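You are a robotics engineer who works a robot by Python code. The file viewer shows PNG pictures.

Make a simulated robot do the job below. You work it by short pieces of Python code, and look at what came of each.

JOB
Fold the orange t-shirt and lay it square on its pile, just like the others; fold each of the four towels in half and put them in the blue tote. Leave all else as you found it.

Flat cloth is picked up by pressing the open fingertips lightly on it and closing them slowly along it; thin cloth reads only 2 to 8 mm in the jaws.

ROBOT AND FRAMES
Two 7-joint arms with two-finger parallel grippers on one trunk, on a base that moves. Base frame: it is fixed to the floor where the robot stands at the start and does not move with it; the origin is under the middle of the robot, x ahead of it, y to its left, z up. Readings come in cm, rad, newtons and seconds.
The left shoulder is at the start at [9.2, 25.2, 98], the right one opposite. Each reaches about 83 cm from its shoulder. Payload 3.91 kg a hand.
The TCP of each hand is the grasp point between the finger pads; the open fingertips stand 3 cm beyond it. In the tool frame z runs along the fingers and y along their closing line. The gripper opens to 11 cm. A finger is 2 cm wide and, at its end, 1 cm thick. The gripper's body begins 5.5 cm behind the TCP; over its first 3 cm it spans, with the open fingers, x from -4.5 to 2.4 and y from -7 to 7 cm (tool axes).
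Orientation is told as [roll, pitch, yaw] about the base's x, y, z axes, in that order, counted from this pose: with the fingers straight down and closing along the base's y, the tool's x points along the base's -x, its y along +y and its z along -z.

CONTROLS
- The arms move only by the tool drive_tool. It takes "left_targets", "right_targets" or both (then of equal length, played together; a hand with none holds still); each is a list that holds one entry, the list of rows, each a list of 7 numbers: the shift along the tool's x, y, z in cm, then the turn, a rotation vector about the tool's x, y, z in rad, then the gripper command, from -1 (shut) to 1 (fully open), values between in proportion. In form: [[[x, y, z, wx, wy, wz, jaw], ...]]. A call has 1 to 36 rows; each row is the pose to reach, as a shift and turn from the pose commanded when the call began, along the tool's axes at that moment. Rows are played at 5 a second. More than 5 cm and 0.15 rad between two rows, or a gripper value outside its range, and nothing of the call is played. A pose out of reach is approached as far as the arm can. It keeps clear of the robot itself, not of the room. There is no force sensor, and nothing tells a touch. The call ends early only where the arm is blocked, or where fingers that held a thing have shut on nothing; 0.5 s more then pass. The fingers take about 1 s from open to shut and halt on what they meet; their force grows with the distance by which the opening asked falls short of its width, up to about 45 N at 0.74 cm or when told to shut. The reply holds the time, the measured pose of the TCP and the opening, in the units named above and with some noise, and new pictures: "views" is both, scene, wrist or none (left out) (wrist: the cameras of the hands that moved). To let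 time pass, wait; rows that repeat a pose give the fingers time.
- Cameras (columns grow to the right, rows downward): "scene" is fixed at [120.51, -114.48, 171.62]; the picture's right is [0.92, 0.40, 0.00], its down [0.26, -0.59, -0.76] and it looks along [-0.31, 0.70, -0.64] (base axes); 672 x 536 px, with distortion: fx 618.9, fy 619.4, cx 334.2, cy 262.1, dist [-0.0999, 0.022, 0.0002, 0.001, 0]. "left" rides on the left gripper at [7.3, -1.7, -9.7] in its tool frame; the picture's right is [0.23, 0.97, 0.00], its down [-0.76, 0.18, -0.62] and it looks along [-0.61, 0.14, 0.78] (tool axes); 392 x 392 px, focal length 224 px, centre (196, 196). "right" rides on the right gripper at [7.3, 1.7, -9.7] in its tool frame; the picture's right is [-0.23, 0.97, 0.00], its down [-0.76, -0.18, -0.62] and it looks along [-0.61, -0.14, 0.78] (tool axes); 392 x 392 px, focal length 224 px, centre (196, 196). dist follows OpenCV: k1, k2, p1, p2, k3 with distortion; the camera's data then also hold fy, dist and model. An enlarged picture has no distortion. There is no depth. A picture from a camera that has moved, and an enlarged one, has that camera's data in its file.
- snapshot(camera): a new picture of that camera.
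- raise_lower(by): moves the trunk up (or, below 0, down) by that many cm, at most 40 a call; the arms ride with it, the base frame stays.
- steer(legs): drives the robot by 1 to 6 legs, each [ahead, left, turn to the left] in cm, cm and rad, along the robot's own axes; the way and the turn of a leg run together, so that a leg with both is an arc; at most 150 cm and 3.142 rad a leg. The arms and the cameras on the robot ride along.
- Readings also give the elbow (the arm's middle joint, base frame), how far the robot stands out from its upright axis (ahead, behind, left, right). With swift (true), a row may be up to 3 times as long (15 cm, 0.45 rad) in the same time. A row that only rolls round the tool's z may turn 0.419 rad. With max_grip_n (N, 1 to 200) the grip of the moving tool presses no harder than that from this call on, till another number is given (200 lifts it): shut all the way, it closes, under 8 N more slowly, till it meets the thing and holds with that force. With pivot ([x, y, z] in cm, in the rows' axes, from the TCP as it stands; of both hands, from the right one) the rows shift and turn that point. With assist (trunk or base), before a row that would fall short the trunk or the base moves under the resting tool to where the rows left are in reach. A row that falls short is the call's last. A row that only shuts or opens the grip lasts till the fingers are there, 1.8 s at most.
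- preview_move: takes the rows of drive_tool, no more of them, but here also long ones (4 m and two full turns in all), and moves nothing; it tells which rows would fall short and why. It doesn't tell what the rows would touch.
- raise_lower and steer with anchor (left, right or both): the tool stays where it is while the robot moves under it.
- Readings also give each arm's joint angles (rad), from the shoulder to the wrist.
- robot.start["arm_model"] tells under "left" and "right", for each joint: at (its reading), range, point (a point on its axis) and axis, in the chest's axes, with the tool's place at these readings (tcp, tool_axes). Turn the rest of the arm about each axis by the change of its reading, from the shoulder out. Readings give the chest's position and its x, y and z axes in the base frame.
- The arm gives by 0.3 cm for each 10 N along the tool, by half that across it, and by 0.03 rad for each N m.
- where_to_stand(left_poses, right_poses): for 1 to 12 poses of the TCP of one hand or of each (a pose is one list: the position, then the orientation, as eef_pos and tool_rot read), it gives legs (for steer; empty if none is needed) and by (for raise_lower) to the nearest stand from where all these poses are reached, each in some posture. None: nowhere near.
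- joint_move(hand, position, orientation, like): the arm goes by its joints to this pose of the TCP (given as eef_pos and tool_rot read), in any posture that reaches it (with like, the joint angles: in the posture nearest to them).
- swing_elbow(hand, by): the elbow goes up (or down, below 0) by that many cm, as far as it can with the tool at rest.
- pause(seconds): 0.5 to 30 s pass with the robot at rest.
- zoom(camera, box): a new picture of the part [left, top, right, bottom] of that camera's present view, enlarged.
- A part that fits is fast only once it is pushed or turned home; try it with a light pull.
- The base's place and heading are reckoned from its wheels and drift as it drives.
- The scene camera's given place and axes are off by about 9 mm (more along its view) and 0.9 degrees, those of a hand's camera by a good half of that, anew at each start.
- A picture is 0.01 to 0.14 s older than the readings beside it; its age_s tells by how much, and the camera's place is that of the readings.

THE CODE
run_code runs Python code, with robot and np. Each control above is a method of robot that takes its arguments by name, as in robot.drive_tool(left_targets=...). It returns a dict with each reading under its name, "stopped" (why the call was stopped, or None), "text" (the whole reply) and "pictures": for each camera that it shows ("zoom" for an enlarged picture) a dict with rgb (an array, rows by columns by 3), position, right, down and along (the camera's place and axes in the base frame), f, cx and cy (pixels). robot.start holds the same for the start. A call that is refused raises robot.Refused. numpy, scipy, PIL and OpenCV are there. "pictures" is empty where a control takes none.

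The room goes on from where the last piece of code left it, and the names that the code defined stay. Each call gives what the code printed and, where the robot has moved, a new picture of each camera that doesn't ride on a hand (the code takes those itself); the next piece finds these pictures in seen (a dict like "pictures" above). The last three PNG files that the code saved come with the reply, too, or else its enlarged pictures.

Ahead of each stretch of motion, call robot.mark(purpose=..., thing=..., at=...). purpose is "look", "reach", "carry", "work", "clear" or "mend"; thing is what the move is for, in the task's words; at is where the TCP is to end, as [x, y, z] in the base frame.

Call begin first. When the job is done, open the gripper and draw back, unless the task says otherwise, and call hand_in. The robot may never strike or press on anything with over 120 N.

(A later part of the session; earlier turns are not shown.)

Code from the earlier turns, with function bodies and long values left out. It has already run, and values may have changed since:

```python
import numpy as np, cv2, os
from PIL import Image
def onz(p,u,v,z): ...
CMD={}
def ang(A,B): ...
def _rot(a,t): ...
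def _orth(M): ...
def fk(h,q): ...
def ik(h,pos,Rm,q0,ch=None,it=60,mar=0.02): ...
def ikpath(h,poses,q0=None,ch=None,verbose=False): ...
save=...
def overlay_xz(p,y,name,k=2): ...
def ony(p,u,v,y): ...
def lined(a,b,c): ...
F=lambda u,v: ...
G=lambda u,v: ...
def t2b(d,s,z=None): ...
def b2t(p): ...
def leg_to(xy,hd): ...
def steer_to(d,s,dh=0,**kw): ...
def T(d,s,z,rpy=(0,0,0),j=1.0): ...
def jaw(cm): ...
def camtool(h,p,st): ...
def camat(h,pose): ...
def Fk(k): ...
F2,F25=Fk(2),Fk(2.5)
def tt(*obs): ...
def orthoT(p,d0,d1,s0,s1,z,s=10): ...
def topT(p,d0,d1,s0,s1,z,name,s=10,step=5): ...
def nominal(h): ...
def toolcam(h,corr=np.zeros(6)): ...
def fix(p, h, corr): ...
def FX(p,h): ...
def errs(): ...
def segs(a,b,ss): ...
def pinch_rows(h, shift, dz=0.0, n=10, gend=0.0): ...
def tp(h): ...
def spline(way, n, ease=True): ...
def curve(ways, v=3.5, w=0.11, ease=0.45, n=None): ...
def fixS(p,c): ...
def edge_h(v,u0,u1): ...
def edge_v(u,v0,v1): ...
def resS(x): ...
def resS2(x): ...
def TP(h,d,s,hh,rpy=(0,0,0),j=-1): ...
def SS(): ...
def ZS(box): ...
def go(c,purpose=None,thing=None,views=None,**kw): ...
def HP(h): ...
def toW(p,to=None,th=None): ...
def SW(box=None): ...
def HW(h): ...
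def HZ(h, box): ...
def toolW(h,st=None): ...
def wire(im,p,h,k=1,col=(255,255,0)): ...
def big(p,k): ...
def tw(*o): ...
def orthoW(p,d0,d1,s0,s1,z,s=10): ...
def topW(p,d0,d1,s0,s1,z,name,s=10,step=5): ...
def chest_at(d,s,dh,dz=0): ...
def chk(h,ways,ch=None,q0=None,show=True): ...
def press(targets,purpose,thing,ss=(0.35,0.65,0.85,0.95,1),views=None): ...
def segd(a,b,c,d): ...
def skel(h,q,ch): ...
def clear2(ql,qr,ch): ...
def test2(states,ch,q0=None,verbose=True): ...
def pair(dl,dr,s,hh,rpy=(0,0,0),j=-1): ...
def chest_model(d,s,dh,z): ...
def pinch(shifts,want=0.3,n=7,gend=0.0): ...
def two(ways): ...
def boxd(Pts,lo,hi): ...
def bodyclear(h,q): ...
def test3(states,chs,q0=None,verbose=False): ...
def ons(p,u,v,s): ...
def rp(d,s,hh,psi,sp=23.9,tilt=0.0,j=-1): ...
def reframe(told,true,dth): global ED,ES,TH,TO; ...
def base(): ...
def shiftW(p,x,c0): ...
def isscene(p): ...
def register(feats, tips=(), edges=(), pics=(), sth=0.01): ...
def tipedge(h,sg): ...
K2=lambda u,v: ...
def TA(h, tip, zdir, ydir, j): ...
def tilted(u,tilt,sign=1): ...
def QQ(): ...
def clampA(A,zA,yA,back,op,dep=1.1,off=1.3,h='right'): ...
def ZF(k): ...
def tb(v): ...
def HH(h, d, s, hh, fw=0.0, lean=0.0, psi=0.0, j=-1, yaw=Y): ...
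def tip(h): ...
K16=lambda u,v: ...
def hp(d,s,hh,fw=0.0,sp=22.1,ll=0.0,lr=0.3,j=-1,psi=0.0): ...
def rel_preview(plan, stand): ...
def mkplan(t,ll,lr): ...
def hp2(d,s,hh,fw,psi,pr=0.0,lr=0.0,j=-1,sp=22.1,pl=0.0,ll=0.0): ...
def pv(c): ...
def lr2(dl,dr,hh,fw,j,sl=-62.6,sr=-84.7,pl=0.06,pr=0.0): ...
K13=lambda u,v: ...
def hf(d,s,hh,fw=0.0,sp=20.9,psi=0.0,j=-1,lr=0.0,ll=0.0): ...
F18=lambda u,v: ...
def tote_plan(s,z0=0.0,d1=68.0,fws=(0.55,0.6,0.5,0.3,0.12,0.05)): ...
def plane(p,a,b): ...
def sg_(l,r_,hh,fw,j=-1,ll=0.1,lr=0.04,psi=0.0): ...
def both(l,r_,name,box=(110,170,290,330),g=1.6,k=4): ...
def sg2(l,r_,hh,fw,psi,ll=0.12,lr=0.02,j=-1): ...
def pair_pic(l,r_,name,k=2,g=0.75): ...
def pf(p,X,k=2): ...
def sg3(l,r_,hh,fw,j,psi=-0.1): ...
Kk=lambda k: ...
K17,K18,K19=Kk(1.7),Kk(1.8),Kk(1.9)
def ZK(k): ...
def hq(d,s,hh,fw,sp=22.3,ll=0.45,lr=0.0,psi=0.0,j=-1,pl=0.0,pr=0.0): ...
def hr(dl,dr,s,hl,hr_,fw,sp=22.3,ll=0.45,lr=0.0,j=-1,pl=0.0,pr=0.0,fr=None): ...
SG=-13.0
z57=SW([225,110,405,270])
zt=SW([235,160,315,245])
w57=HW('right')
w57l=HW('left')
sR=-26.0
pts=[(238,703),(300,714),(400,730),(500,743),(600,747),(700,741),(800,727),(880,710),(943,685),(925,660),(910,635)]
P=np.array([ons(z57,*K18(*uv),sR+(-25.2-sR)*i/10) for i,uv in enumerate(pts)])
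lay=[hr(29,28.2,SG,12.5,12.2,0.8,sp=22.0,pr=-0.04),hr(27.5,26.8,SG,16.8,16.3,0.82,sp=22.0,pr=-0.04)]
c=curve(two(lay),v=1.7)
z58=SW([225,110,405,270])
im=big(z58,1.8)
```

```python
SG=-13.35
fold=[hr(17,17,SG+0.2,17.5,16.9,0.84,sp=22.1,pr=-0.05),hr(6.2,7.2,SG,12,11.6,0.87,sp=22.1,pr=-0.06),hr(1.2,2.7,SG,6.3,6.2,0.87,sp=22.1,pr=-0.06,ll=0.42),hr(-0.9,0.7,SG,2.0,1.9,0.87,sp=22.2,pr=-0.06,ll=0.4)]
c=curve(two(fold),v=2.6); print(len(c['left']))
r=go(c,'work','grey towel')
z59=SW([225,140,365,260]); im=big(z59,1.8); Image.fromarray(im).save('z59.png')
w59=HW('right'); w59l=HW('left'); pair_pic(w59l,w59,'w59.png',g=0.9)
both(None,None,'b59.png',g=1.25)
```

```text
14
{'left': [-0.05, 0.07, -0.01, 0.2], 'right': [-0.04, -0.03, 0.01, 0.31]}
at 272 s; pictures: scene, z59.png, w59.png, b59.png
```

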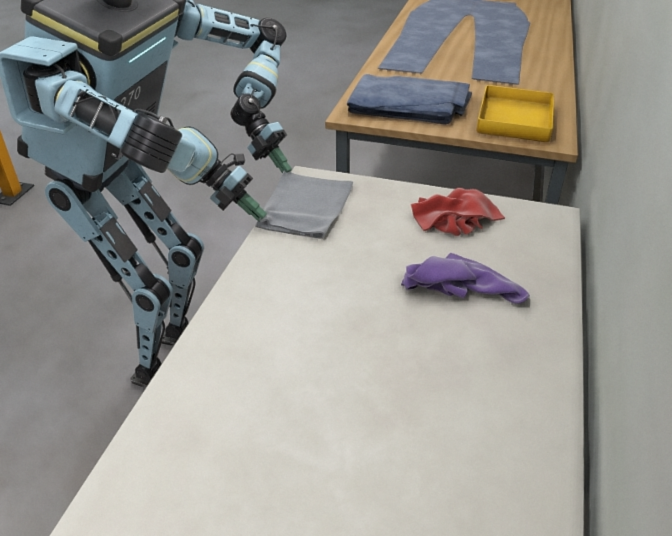

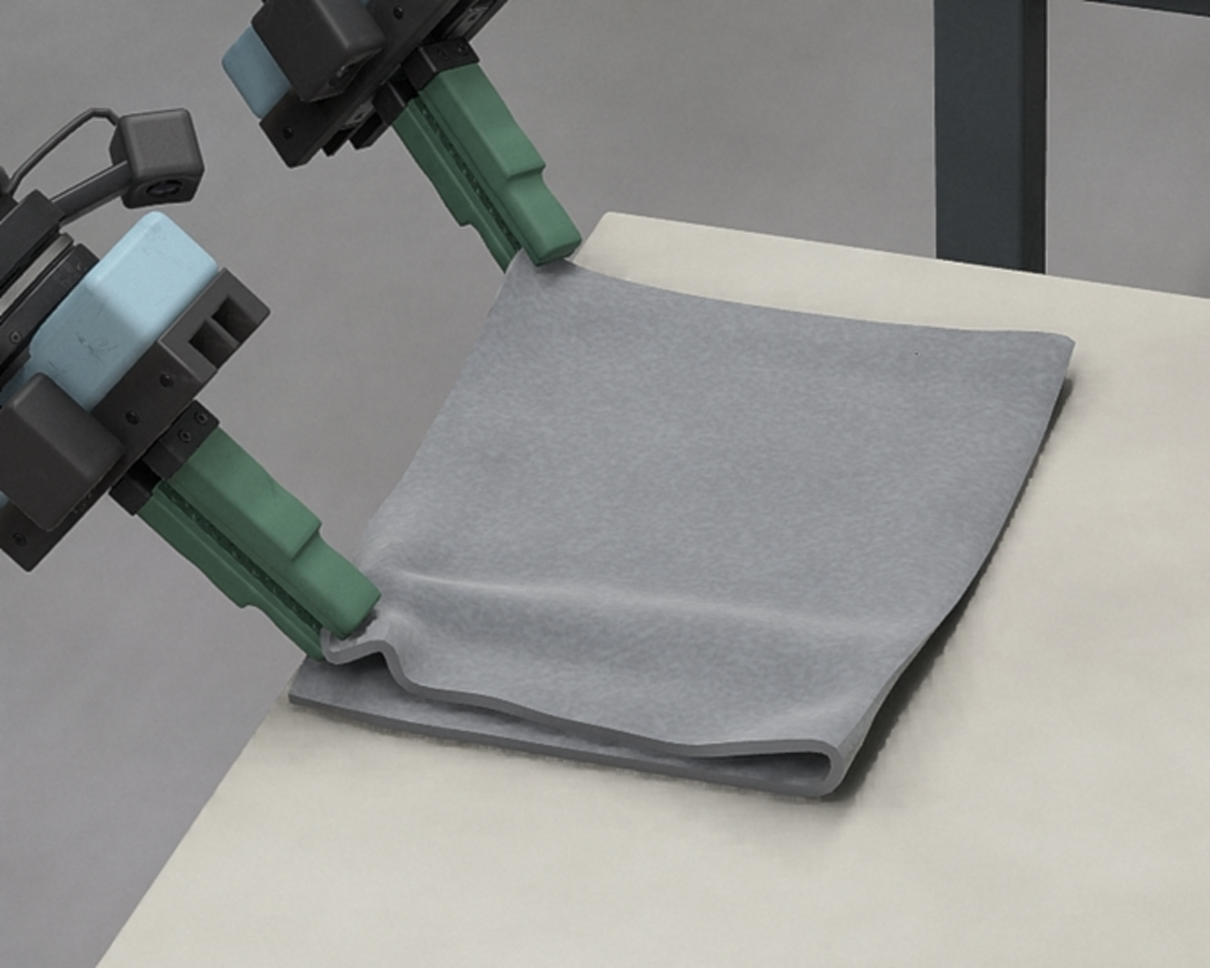

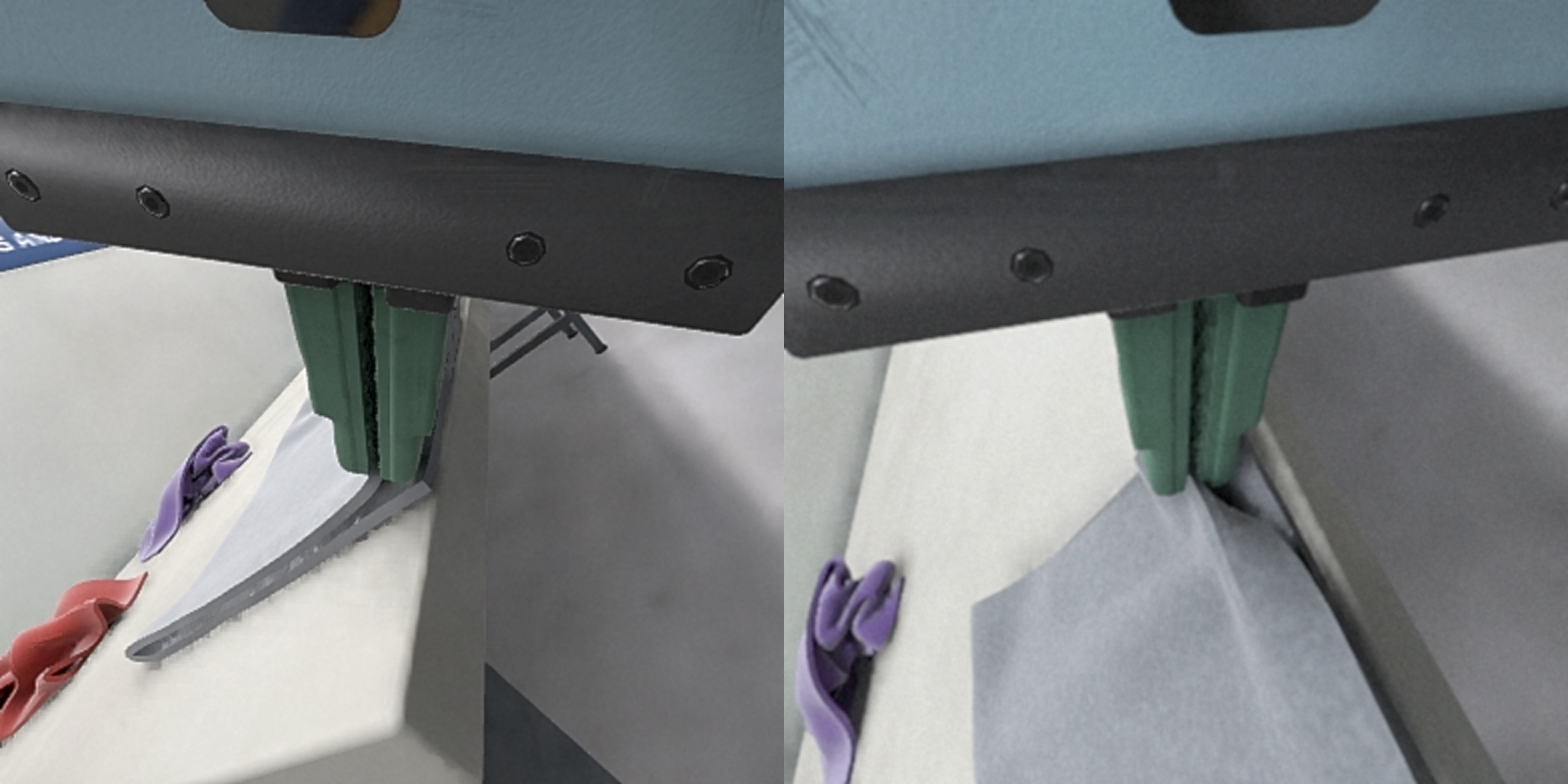

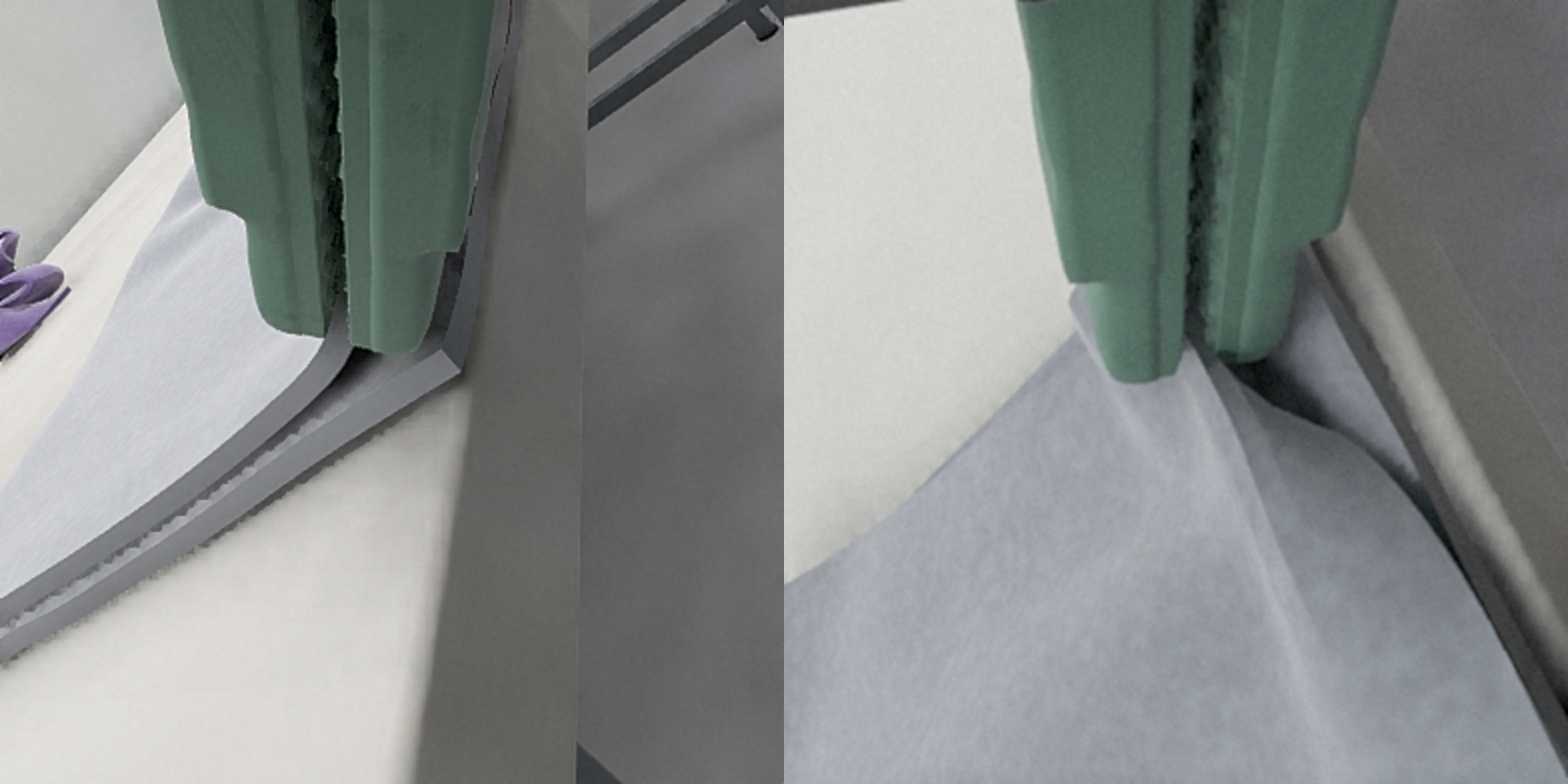

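```python
w0=(CMD['left'],CMD['right'])
def rel(dl,dr,hh,op,ll,sp=22.3,s=SG,fw=0.87): return hr(dl,dr,s,hh,hh-0.1,fw,sp=sp,pr=-0.06,ll=ll,j=jaw(op))
w1=rel(-0.9,0.4,2.0,0.0,0.4); w2=rel(-0.6,0.5,2.4,1.4,0.38,22.5,SG-0.1); w3=rel(-1.2,-0.1,2.7,2.2,0.33,22.5,SG-0.15); w4=rel(-2.4,-1.4,3.0,3.4,0.24,22.3,SG-0.2); w5=rel(-2.2,-1.4,3.0,4.6,0.15,22.0,SG-0.2)
c={h:[w1[i],w2[i],w3[i],w4[i],w5[i]] for i,h in enumerate(('left','right'))}
r=go(c,'clear','grey towel')
z60=SW([235,160,345,250]); im=big(z60,1.6); Image.fromarray(im).save('z60.png')
w60=HW('right'); w60l=HW('left'); pair_pic(w60l,w60,'w60.png',g=0.9)
both(None,None,'b60.png',g=1.25)
```

```text
{'left': [-0.08, 0.04, -0.02, 4.62], 'right': [-0.11, -0.04, -0.0, 4.62]}
at 274 s; pictures: scene, z60.png, w60.png, b60.png
```

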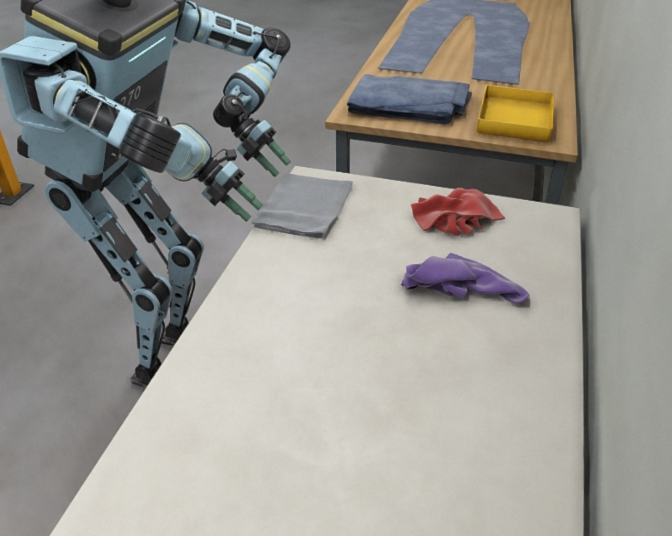

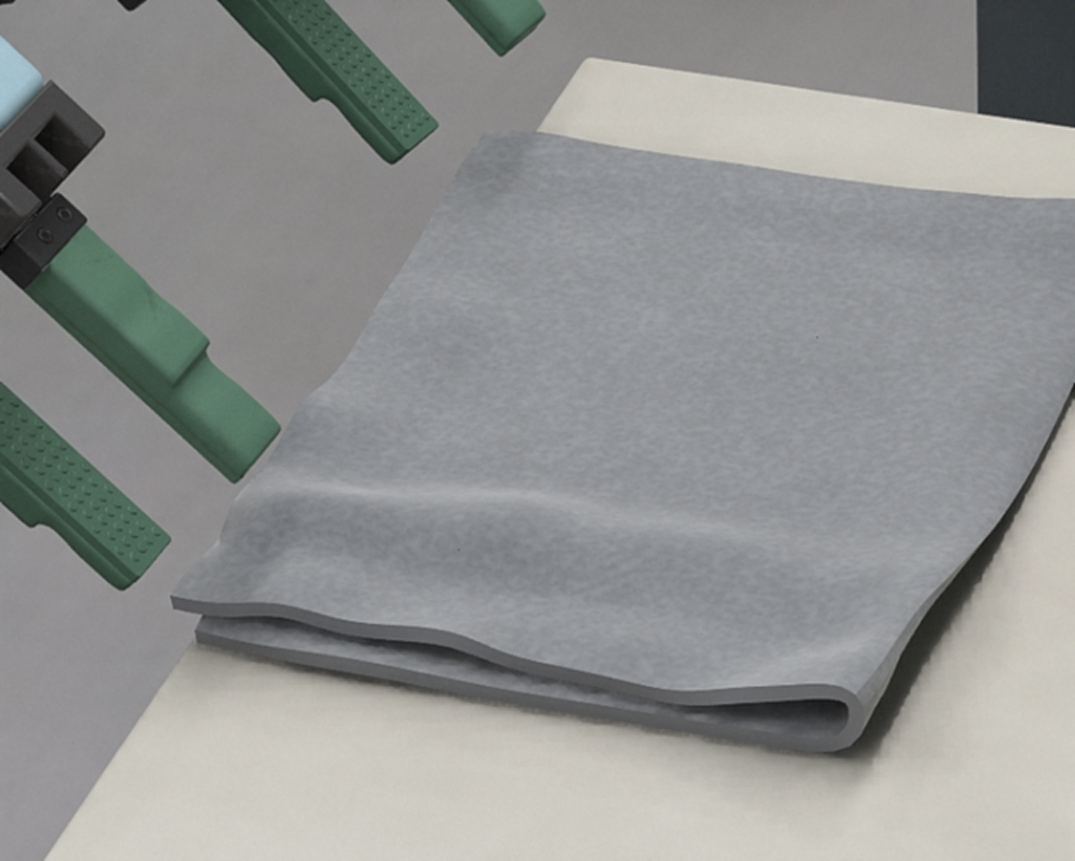

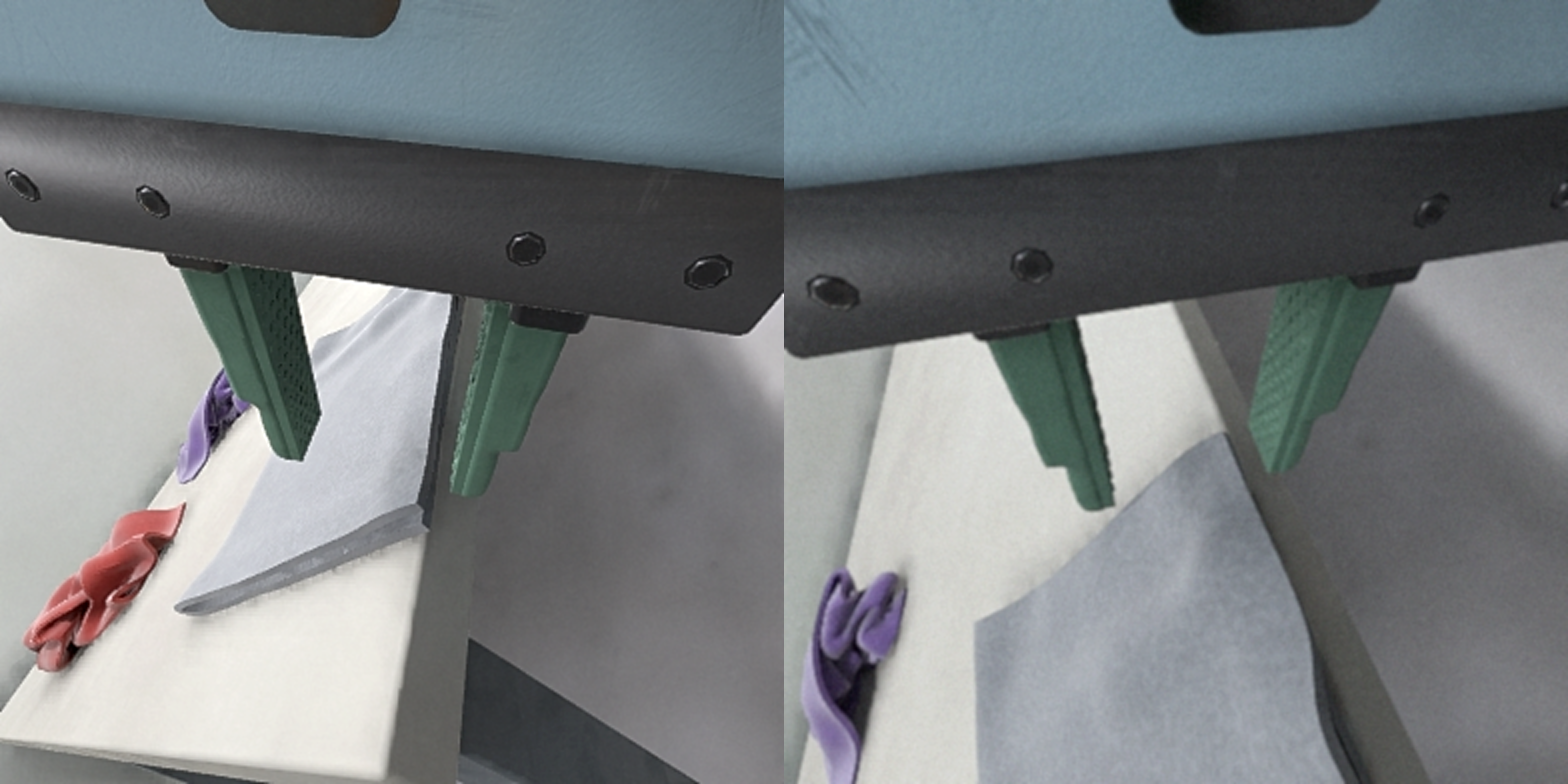

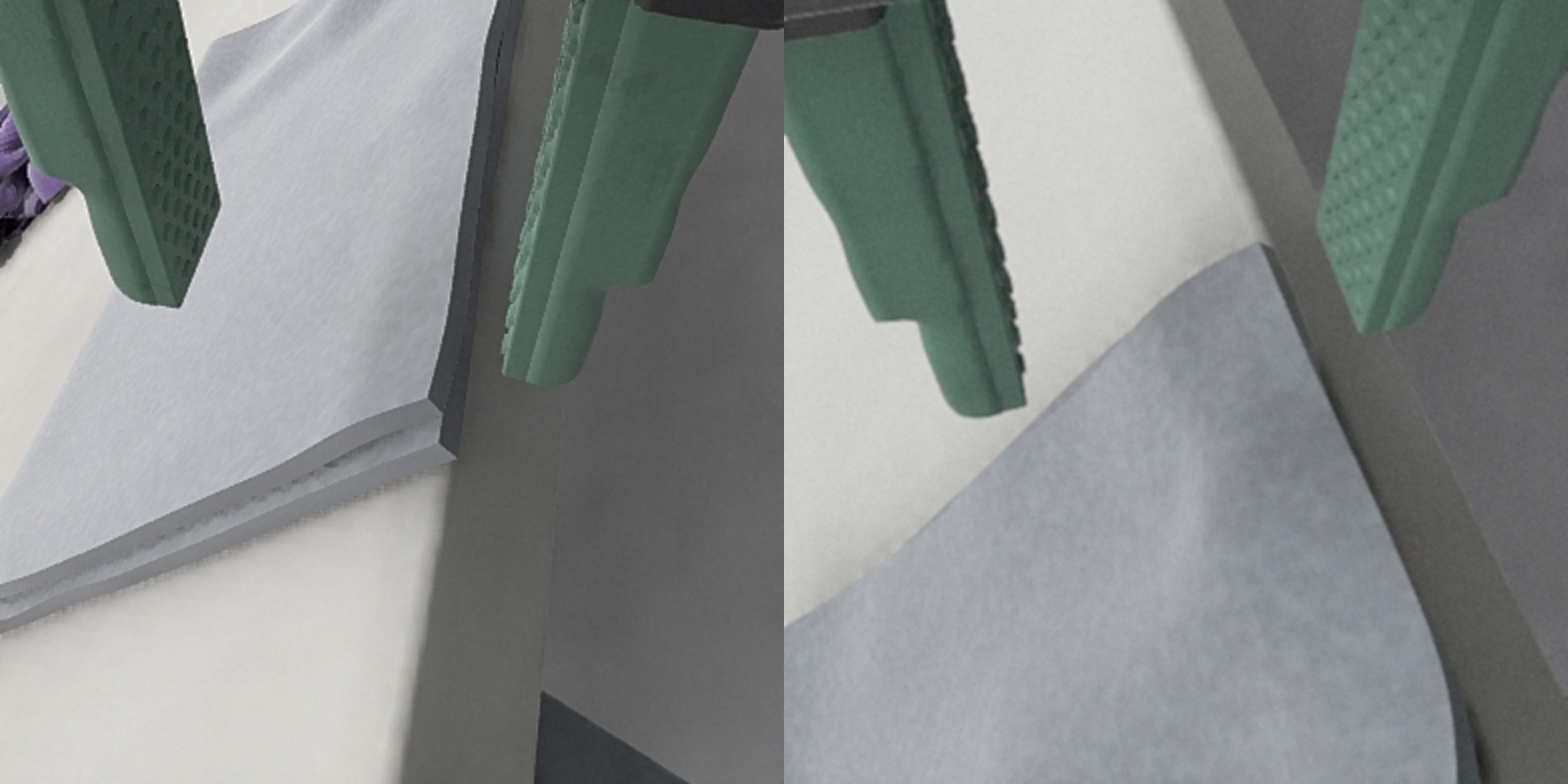

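```python
def line_at(pa,a1,a2,pb,b1,b2,s_):
    n1,o1=plane(pa,F2(*a1),F2(*a2)); n2,o2=plane(pb,F2(*b1),F2(*b2))
    return np.linalg.solve(np.array([[n1[0],n1[2]],[n2[0],n2[2]]]),np.array([n1@o1-n1[1]*s_,n2@o2-n2[1]*s_]))
print('L edge',onz(w60l,*F2(421,560),80.1),onz(w60l,*F2(388,770),80.1),onz(w59l,*F2(428,530),80.1),onz(w59l,*F2(404,720),80.1), line_at(w60l,(421,560),(388,770),w59l,(428,530),(404,720),1))
print('R edge',onz(w60,*F2(1215-784,400),80.35),onz(w60,*F2(1174-784,305),80.35),onz(w59,*F2(1311-784,520),80.35),onz(w59,*F2(1424-784,778),80.35))
print('L corners',tw((w60l,*F2(429,531)),(w59l,*F2(431,491))),'top',onz(w60l,*F2(416,503),81.2))
print('R top corner',tw((w60,*F2(1224-784,432)),(z60,*K16(171,596))),'R bottom',onz(z60,*K16(197,641),80.0),'scene edge',onz(z60,*K16(150,700),80))
print('R top edge',onz(w60,*F2(1265-784,520),81.5),onz(w60,*F2(1300-784,600),81.4))
print('fold',onz(z60,*K16(862,715),81),onz(w60l,*F2(175,607),81.2))
```

```text
L edge [-1.85 -0.27 80.1 ] [-2.01  4.92 80.1 ] [-1.82  0.2  80.1 ] [-2.09  5.04 80.1 ] [-1.44 79.71]
R edge [ -1.69 -28.08  80.35] [ -1.7  -34.38  80.35] [ -1.4  -21.51  80.35] [ -1.06 -16.03  80.35]
L corners (array([-1.91, -1.26, 80.19]), array([0.11, 0.11])) top [-2.42 -1.53 81.2 ]
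R top corner (array([ -2.22, -26.06,  81.18]), array([0.22, 0.22])) R bottom [ -1.67 -26.43  80.  ] scene edge [ -1.85 -29.23  80.  ]
R top edge [ -2.33 -22.32  81.5 ] [ -2.28 -20.03  81.4 ]
fold [ 16.83 -26.    81.  ] [18.43 -1.39 81.2 ]
at 274 s; pictures: none, as the robot has not moved
```

```python
def UP(h,du,s,zu,op,fw=0.87,psi=0.0,cmd=None):
    # pose by the inner tip edge of the upper (far) finger
    return HH(h,du-op/2*np.cos(fw),s,zu-op/2*np.sin(fw),fw,0,psi,jaw(op if cmd is None else cmd))
def up2(du,zu,op,sl,sr,cmd=None,off=(0,0)): return (UP('left',du+off[0],sl,zu,op,cmd=cmd),UP('right',du+off[1],sr,zu,op,psi=-0.03,cmd=cmd))
SL,SR=-2.7,-24.7
ways=[up2(0.0,3.9,5.3,SL,SR),up2(0.6,2.6,5.9,SL,SR),up2(0.9,1.3,5.9,SL,SR),up2(0.9,0.75,5.9,SL,SR),up2(0.9,0.5,5.9,SL,SR)]
ways[0]=(HH('left',-1.7,-2.6,1.9,0.87,0.07,0,jaw(5.3)),ways[0][1])
r=go(two(ways),'reach','grey towel')
both(None,None,'b61.png',box=(100,160,300,330),g=1.25)
z61=SW([235,195,295,245]); save(z61,'z61.png',1.3,False)
```

```text
{'left': [-0.03, 0.03, 0.14, 5.95], 'right': [-0.05, -0.0, 0.03, 5.95]}
at 275 s; pictures: scene, b61.png, z61.png
```

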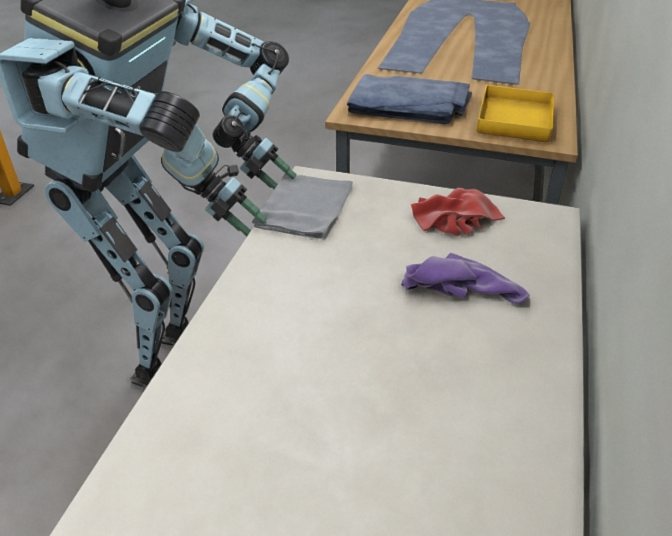

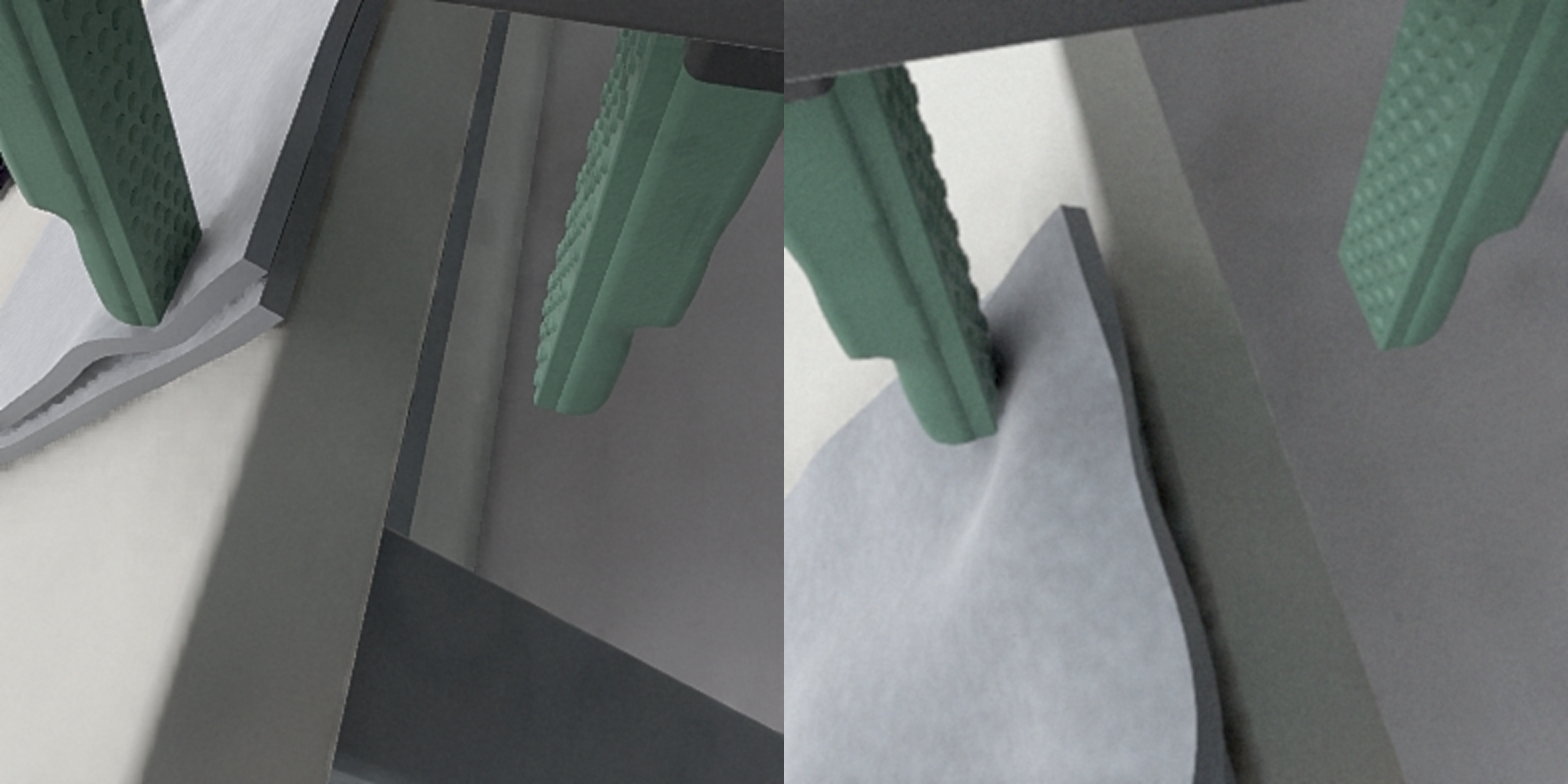

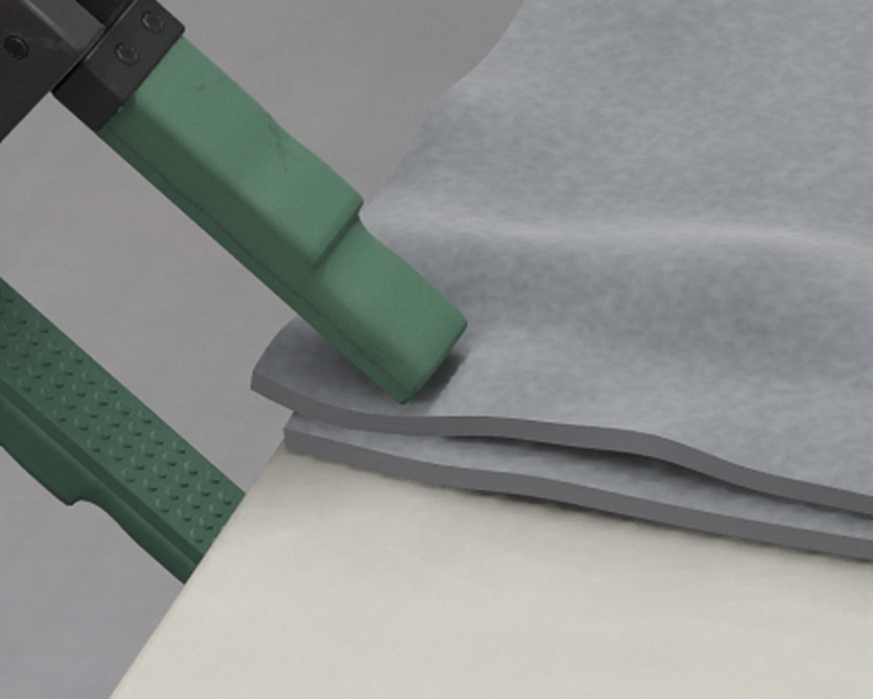

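```python
def up3(du,zu,op,cmd=None,dzr=-0.22): return (UP('left',du,SL,zu,op,cmd=cmd),UP('right',du,SR,zu+dzr,op,psi=-0.03,cmd=cmd))
ways=[up3(0.85,0.45,5.9),up3(0.4,0.45,5.9),up3(-0.2,0.45,5.3),up3(-0.8,0.45,4.4),up3(-1.3,0.45,3.5)]
r=go(two(ways),'reach','grey towel')
both(None,None,'b62.png',box=(100,160,300,330),g=1.25)
z62=SW([235,195,295,245]); save(z62,'z62.png',1.3,False)
```

```text
{'left': [0.02, -0.04, 0.12, 3.5], 'right': [-0.02, -0.05, 0.12, 3.54]}
at 277 s; pictures: scene, b62.png, z62.png
```

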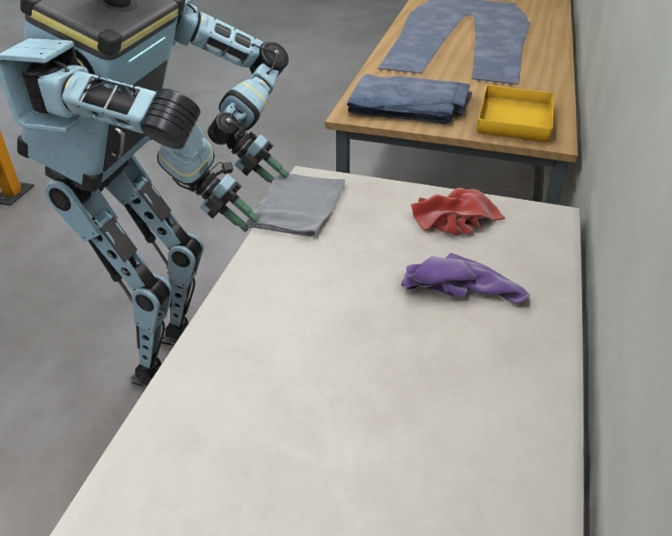

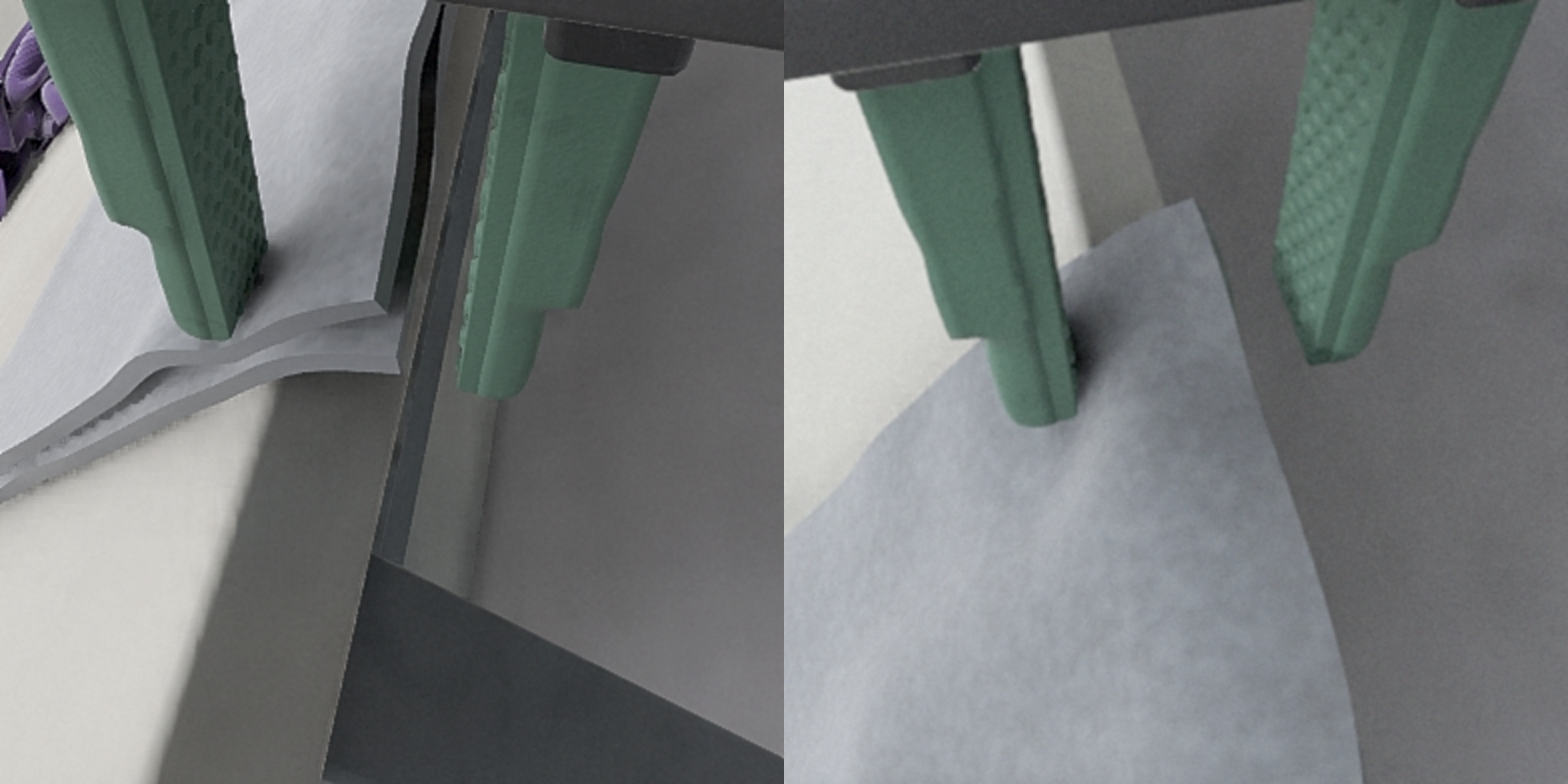

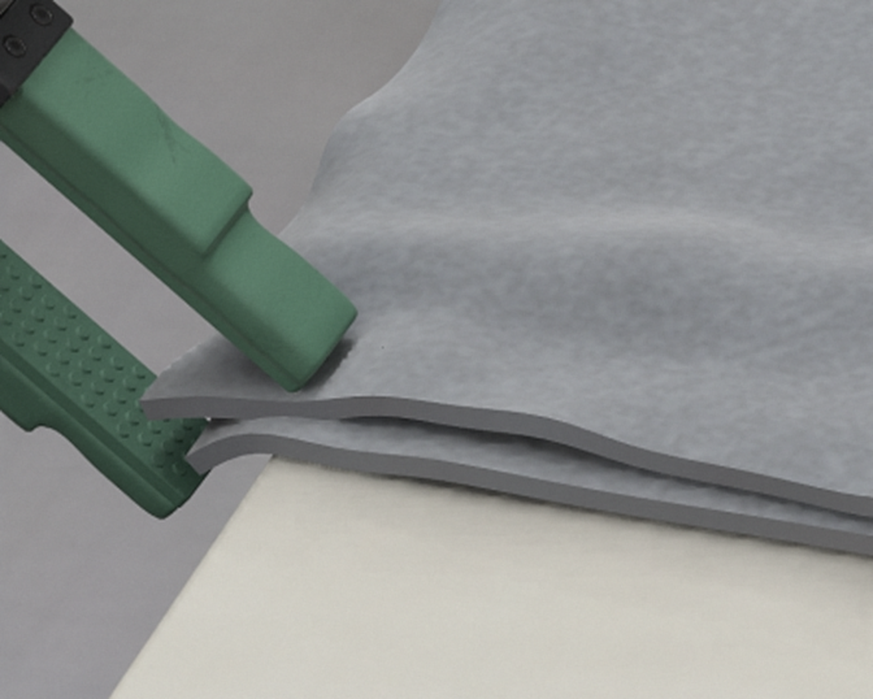

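```python
def lo3(dl,zl,op,cmd=None,dzr=-0.2):
    du=dl+op*np.cos(0.87); zu=zl+op*np.sin(0.87)
    return (UP('left',du,SL,zu,op,cmd=cmd),UP('right',du+0.05,SR,zu+dzr,op,psi=-0.03,cmd=cmd))
ways=[lo3(-3.1,-2.05,3.5),lo3(-2.45,-1.85,3.5),lo3(-2.4,-1.2,2.7),lo3(-2.55,-0.5,1.85),lo3(-2.6,0.05,1.1),lo3(-2.6,0.35,0.55,0.0),lo3(-2.6,0.35,0.55,0.0)]
r=go(two(ways),'reach','grey towel')
both(None,None,'b63.png',box=(100,160,300,330),g=1.25)
z63=SW([235,195,295,245]); save(z63,'z63.png',1.3,False)
```

```text
{'left': [-0.06, 0.0, -0.01, 0.48], 'right': [0.03, -0.07, 0.19, 0.54]}
at 279 s; pictures: scene, b63.png, z63.png
```

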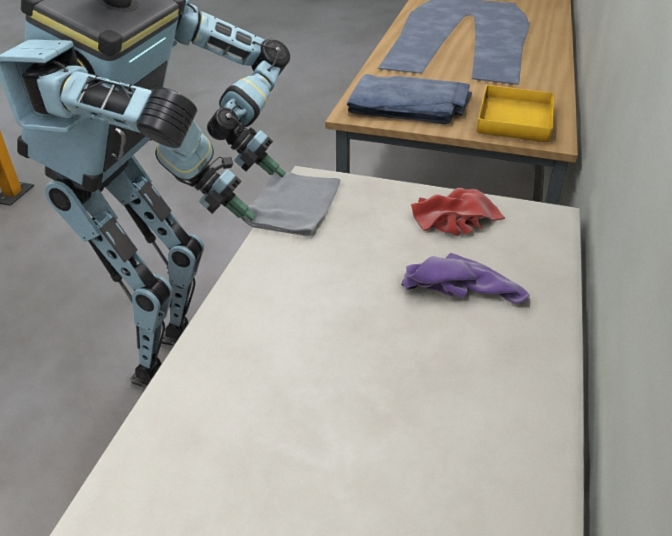

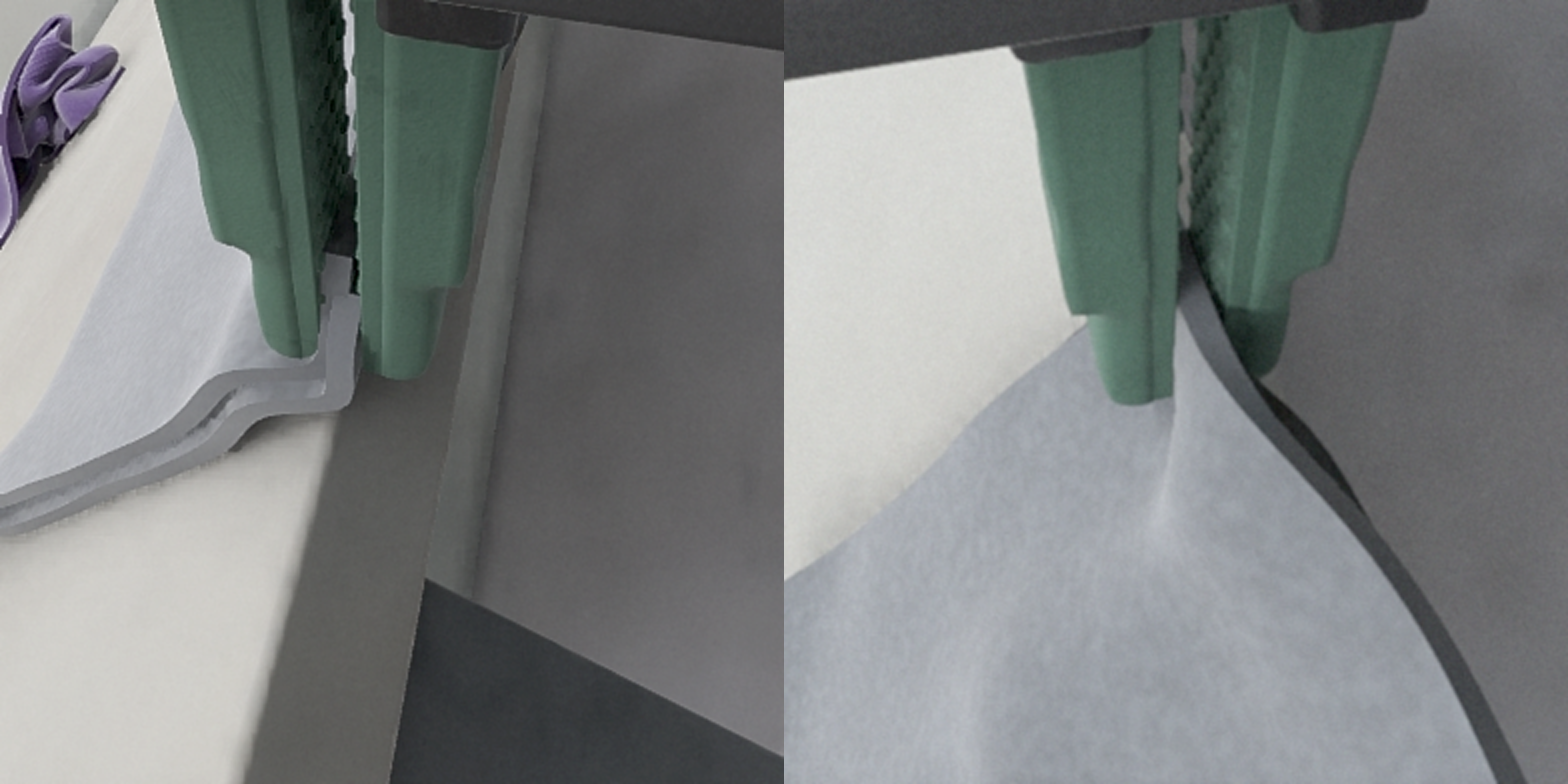

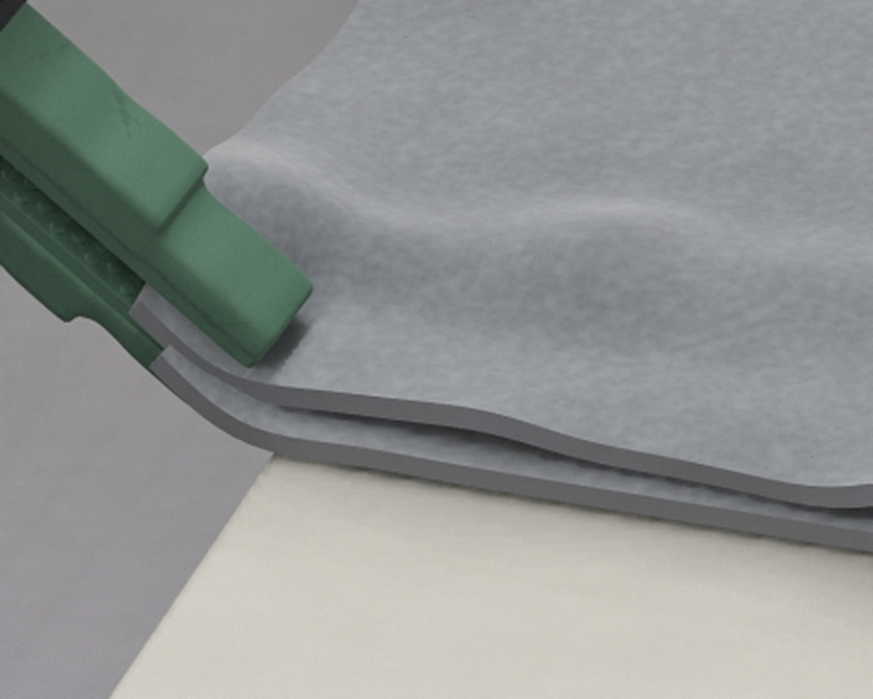

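```python
ways=[hf(-2.0,-13.7,5,0.8,sp=22),hf(3,-14.5,17.5,0.45,sp=22),hf(8.3,-16,30.5,0.2,sp=22)]
c=curve(two(ways),v=3.0)
r=go(c,'carry','grey towel')
z64=SW([200,40,400,230]); save(z64,'z64.png',1.5,False)
w64=HW('right'); w64l=HW('left'); pair_pic(w64l,w64,'w64.png',g=0.9)
```

```text
{'left': [-0.03, 0.05, 0.02, 0.48], 'right': [-0.05, 0.01, 0.05, 0.51]}
at 282 s; pictures: scene, z64.png, w64.png
```

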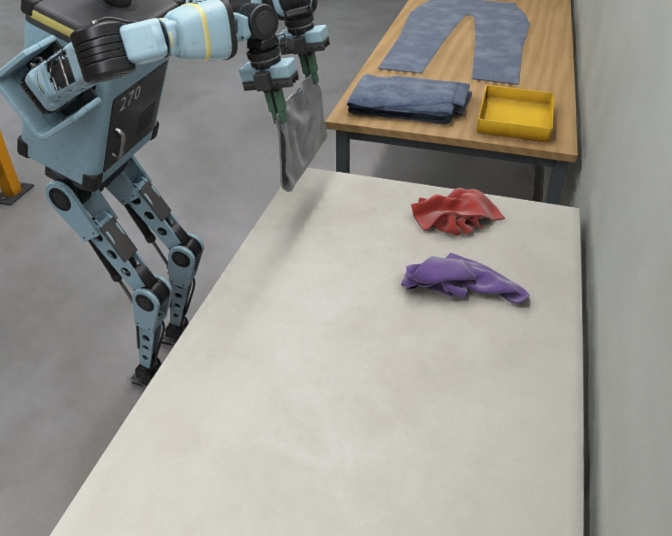

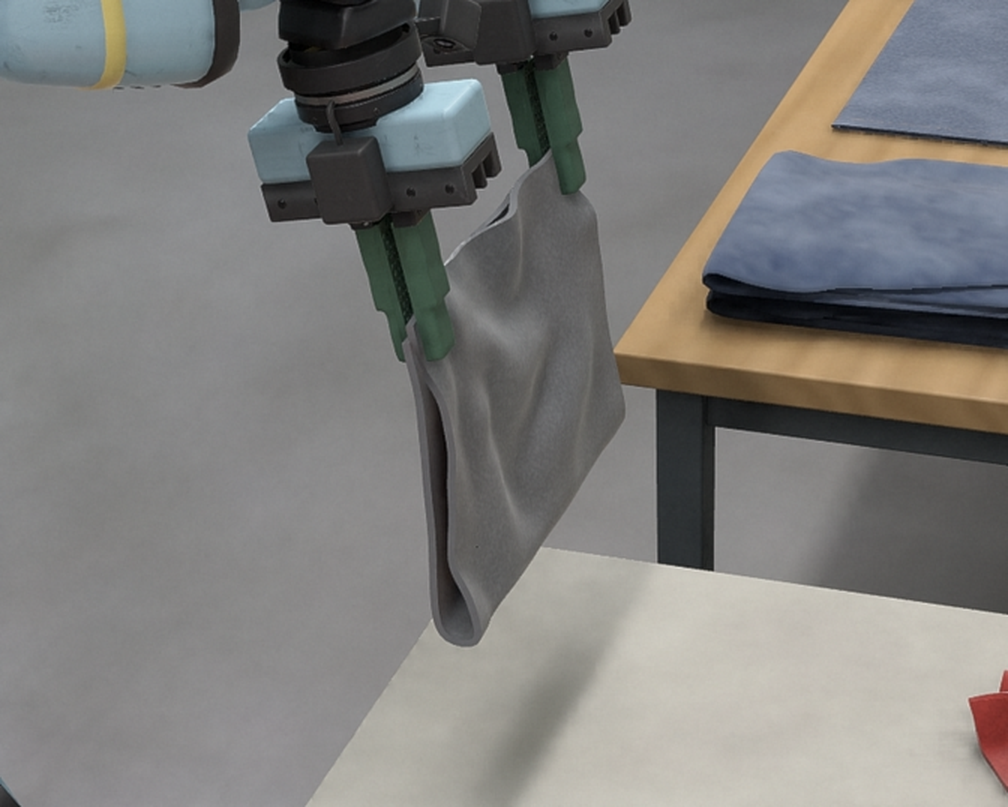

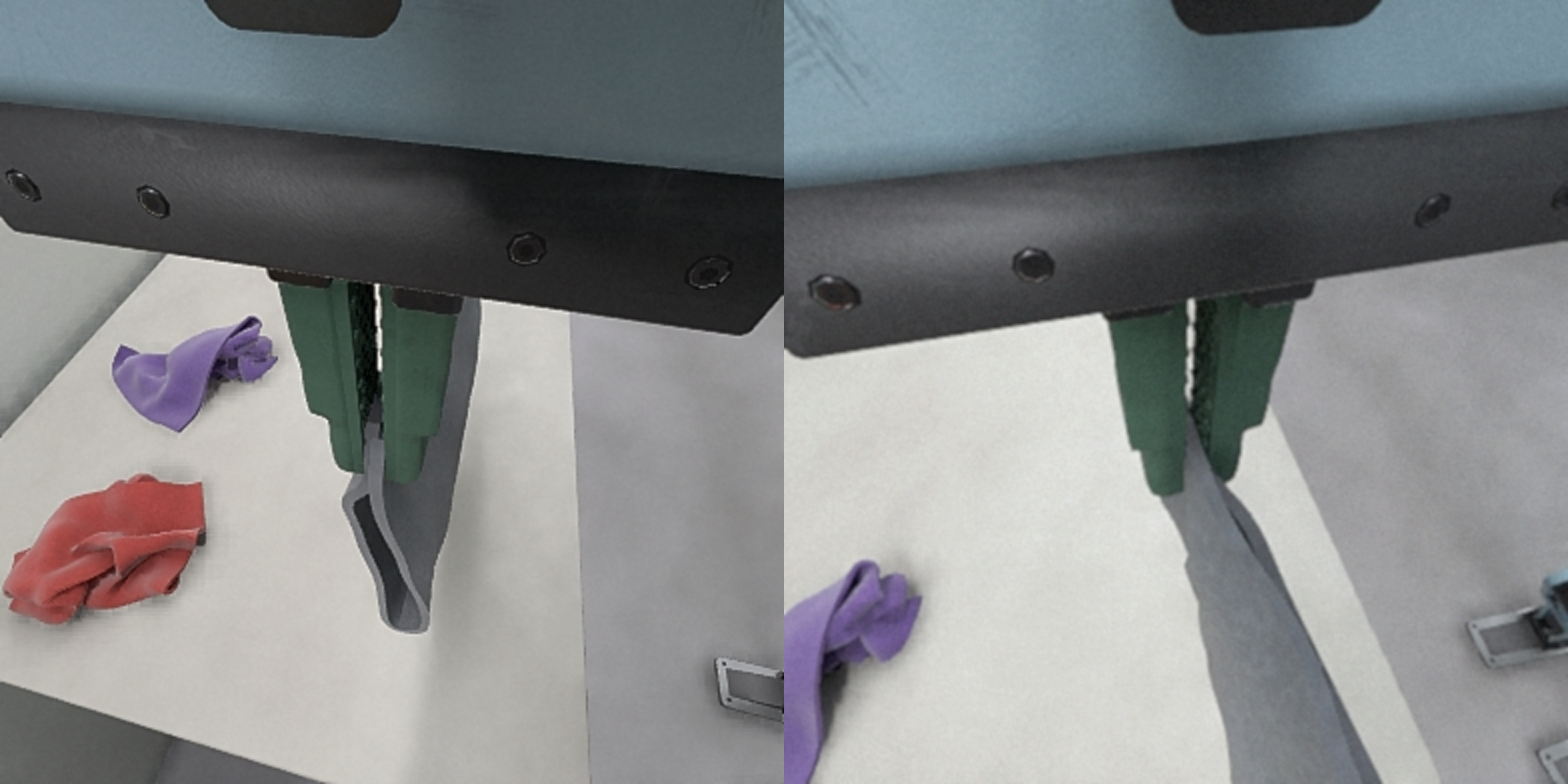

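```python
zpl3=HZ('left',[48,145,148,225]); zrl3=HZ('left',[0,222,112,322]); save(zpl3,'zpl3.png',2.2); save(zrl3,'zrl3.png',2.2)
print('lower end',tw((z64,*Kk(1.5)(624,420)),(w64l,*F2(408,632))))
robot.mark(purpose='carry',thing='grey towel',at=list(map(float,t2b(42,-161.8,113))))
r=steer_to(-14,-147.5,0)
print(errs())
w65=HW('right'); w65l=HW('left'); pair_pic(w65l,w65,'w65.png',g=0.9)
```

```text
lower end (array([10.18, -2.52, 94.73]), array([0.71, 0.71]))
base in table frame [ -12.8  -150.83] 0.0015463493848436732
{'left': [0.0, 0.0, 0.0, 0.48], 'right': [0.0, 0.0, 0.0, 0.51]}
at 296 s; pictures: scene, zpl3.png, zrl3.png, w65.png
```

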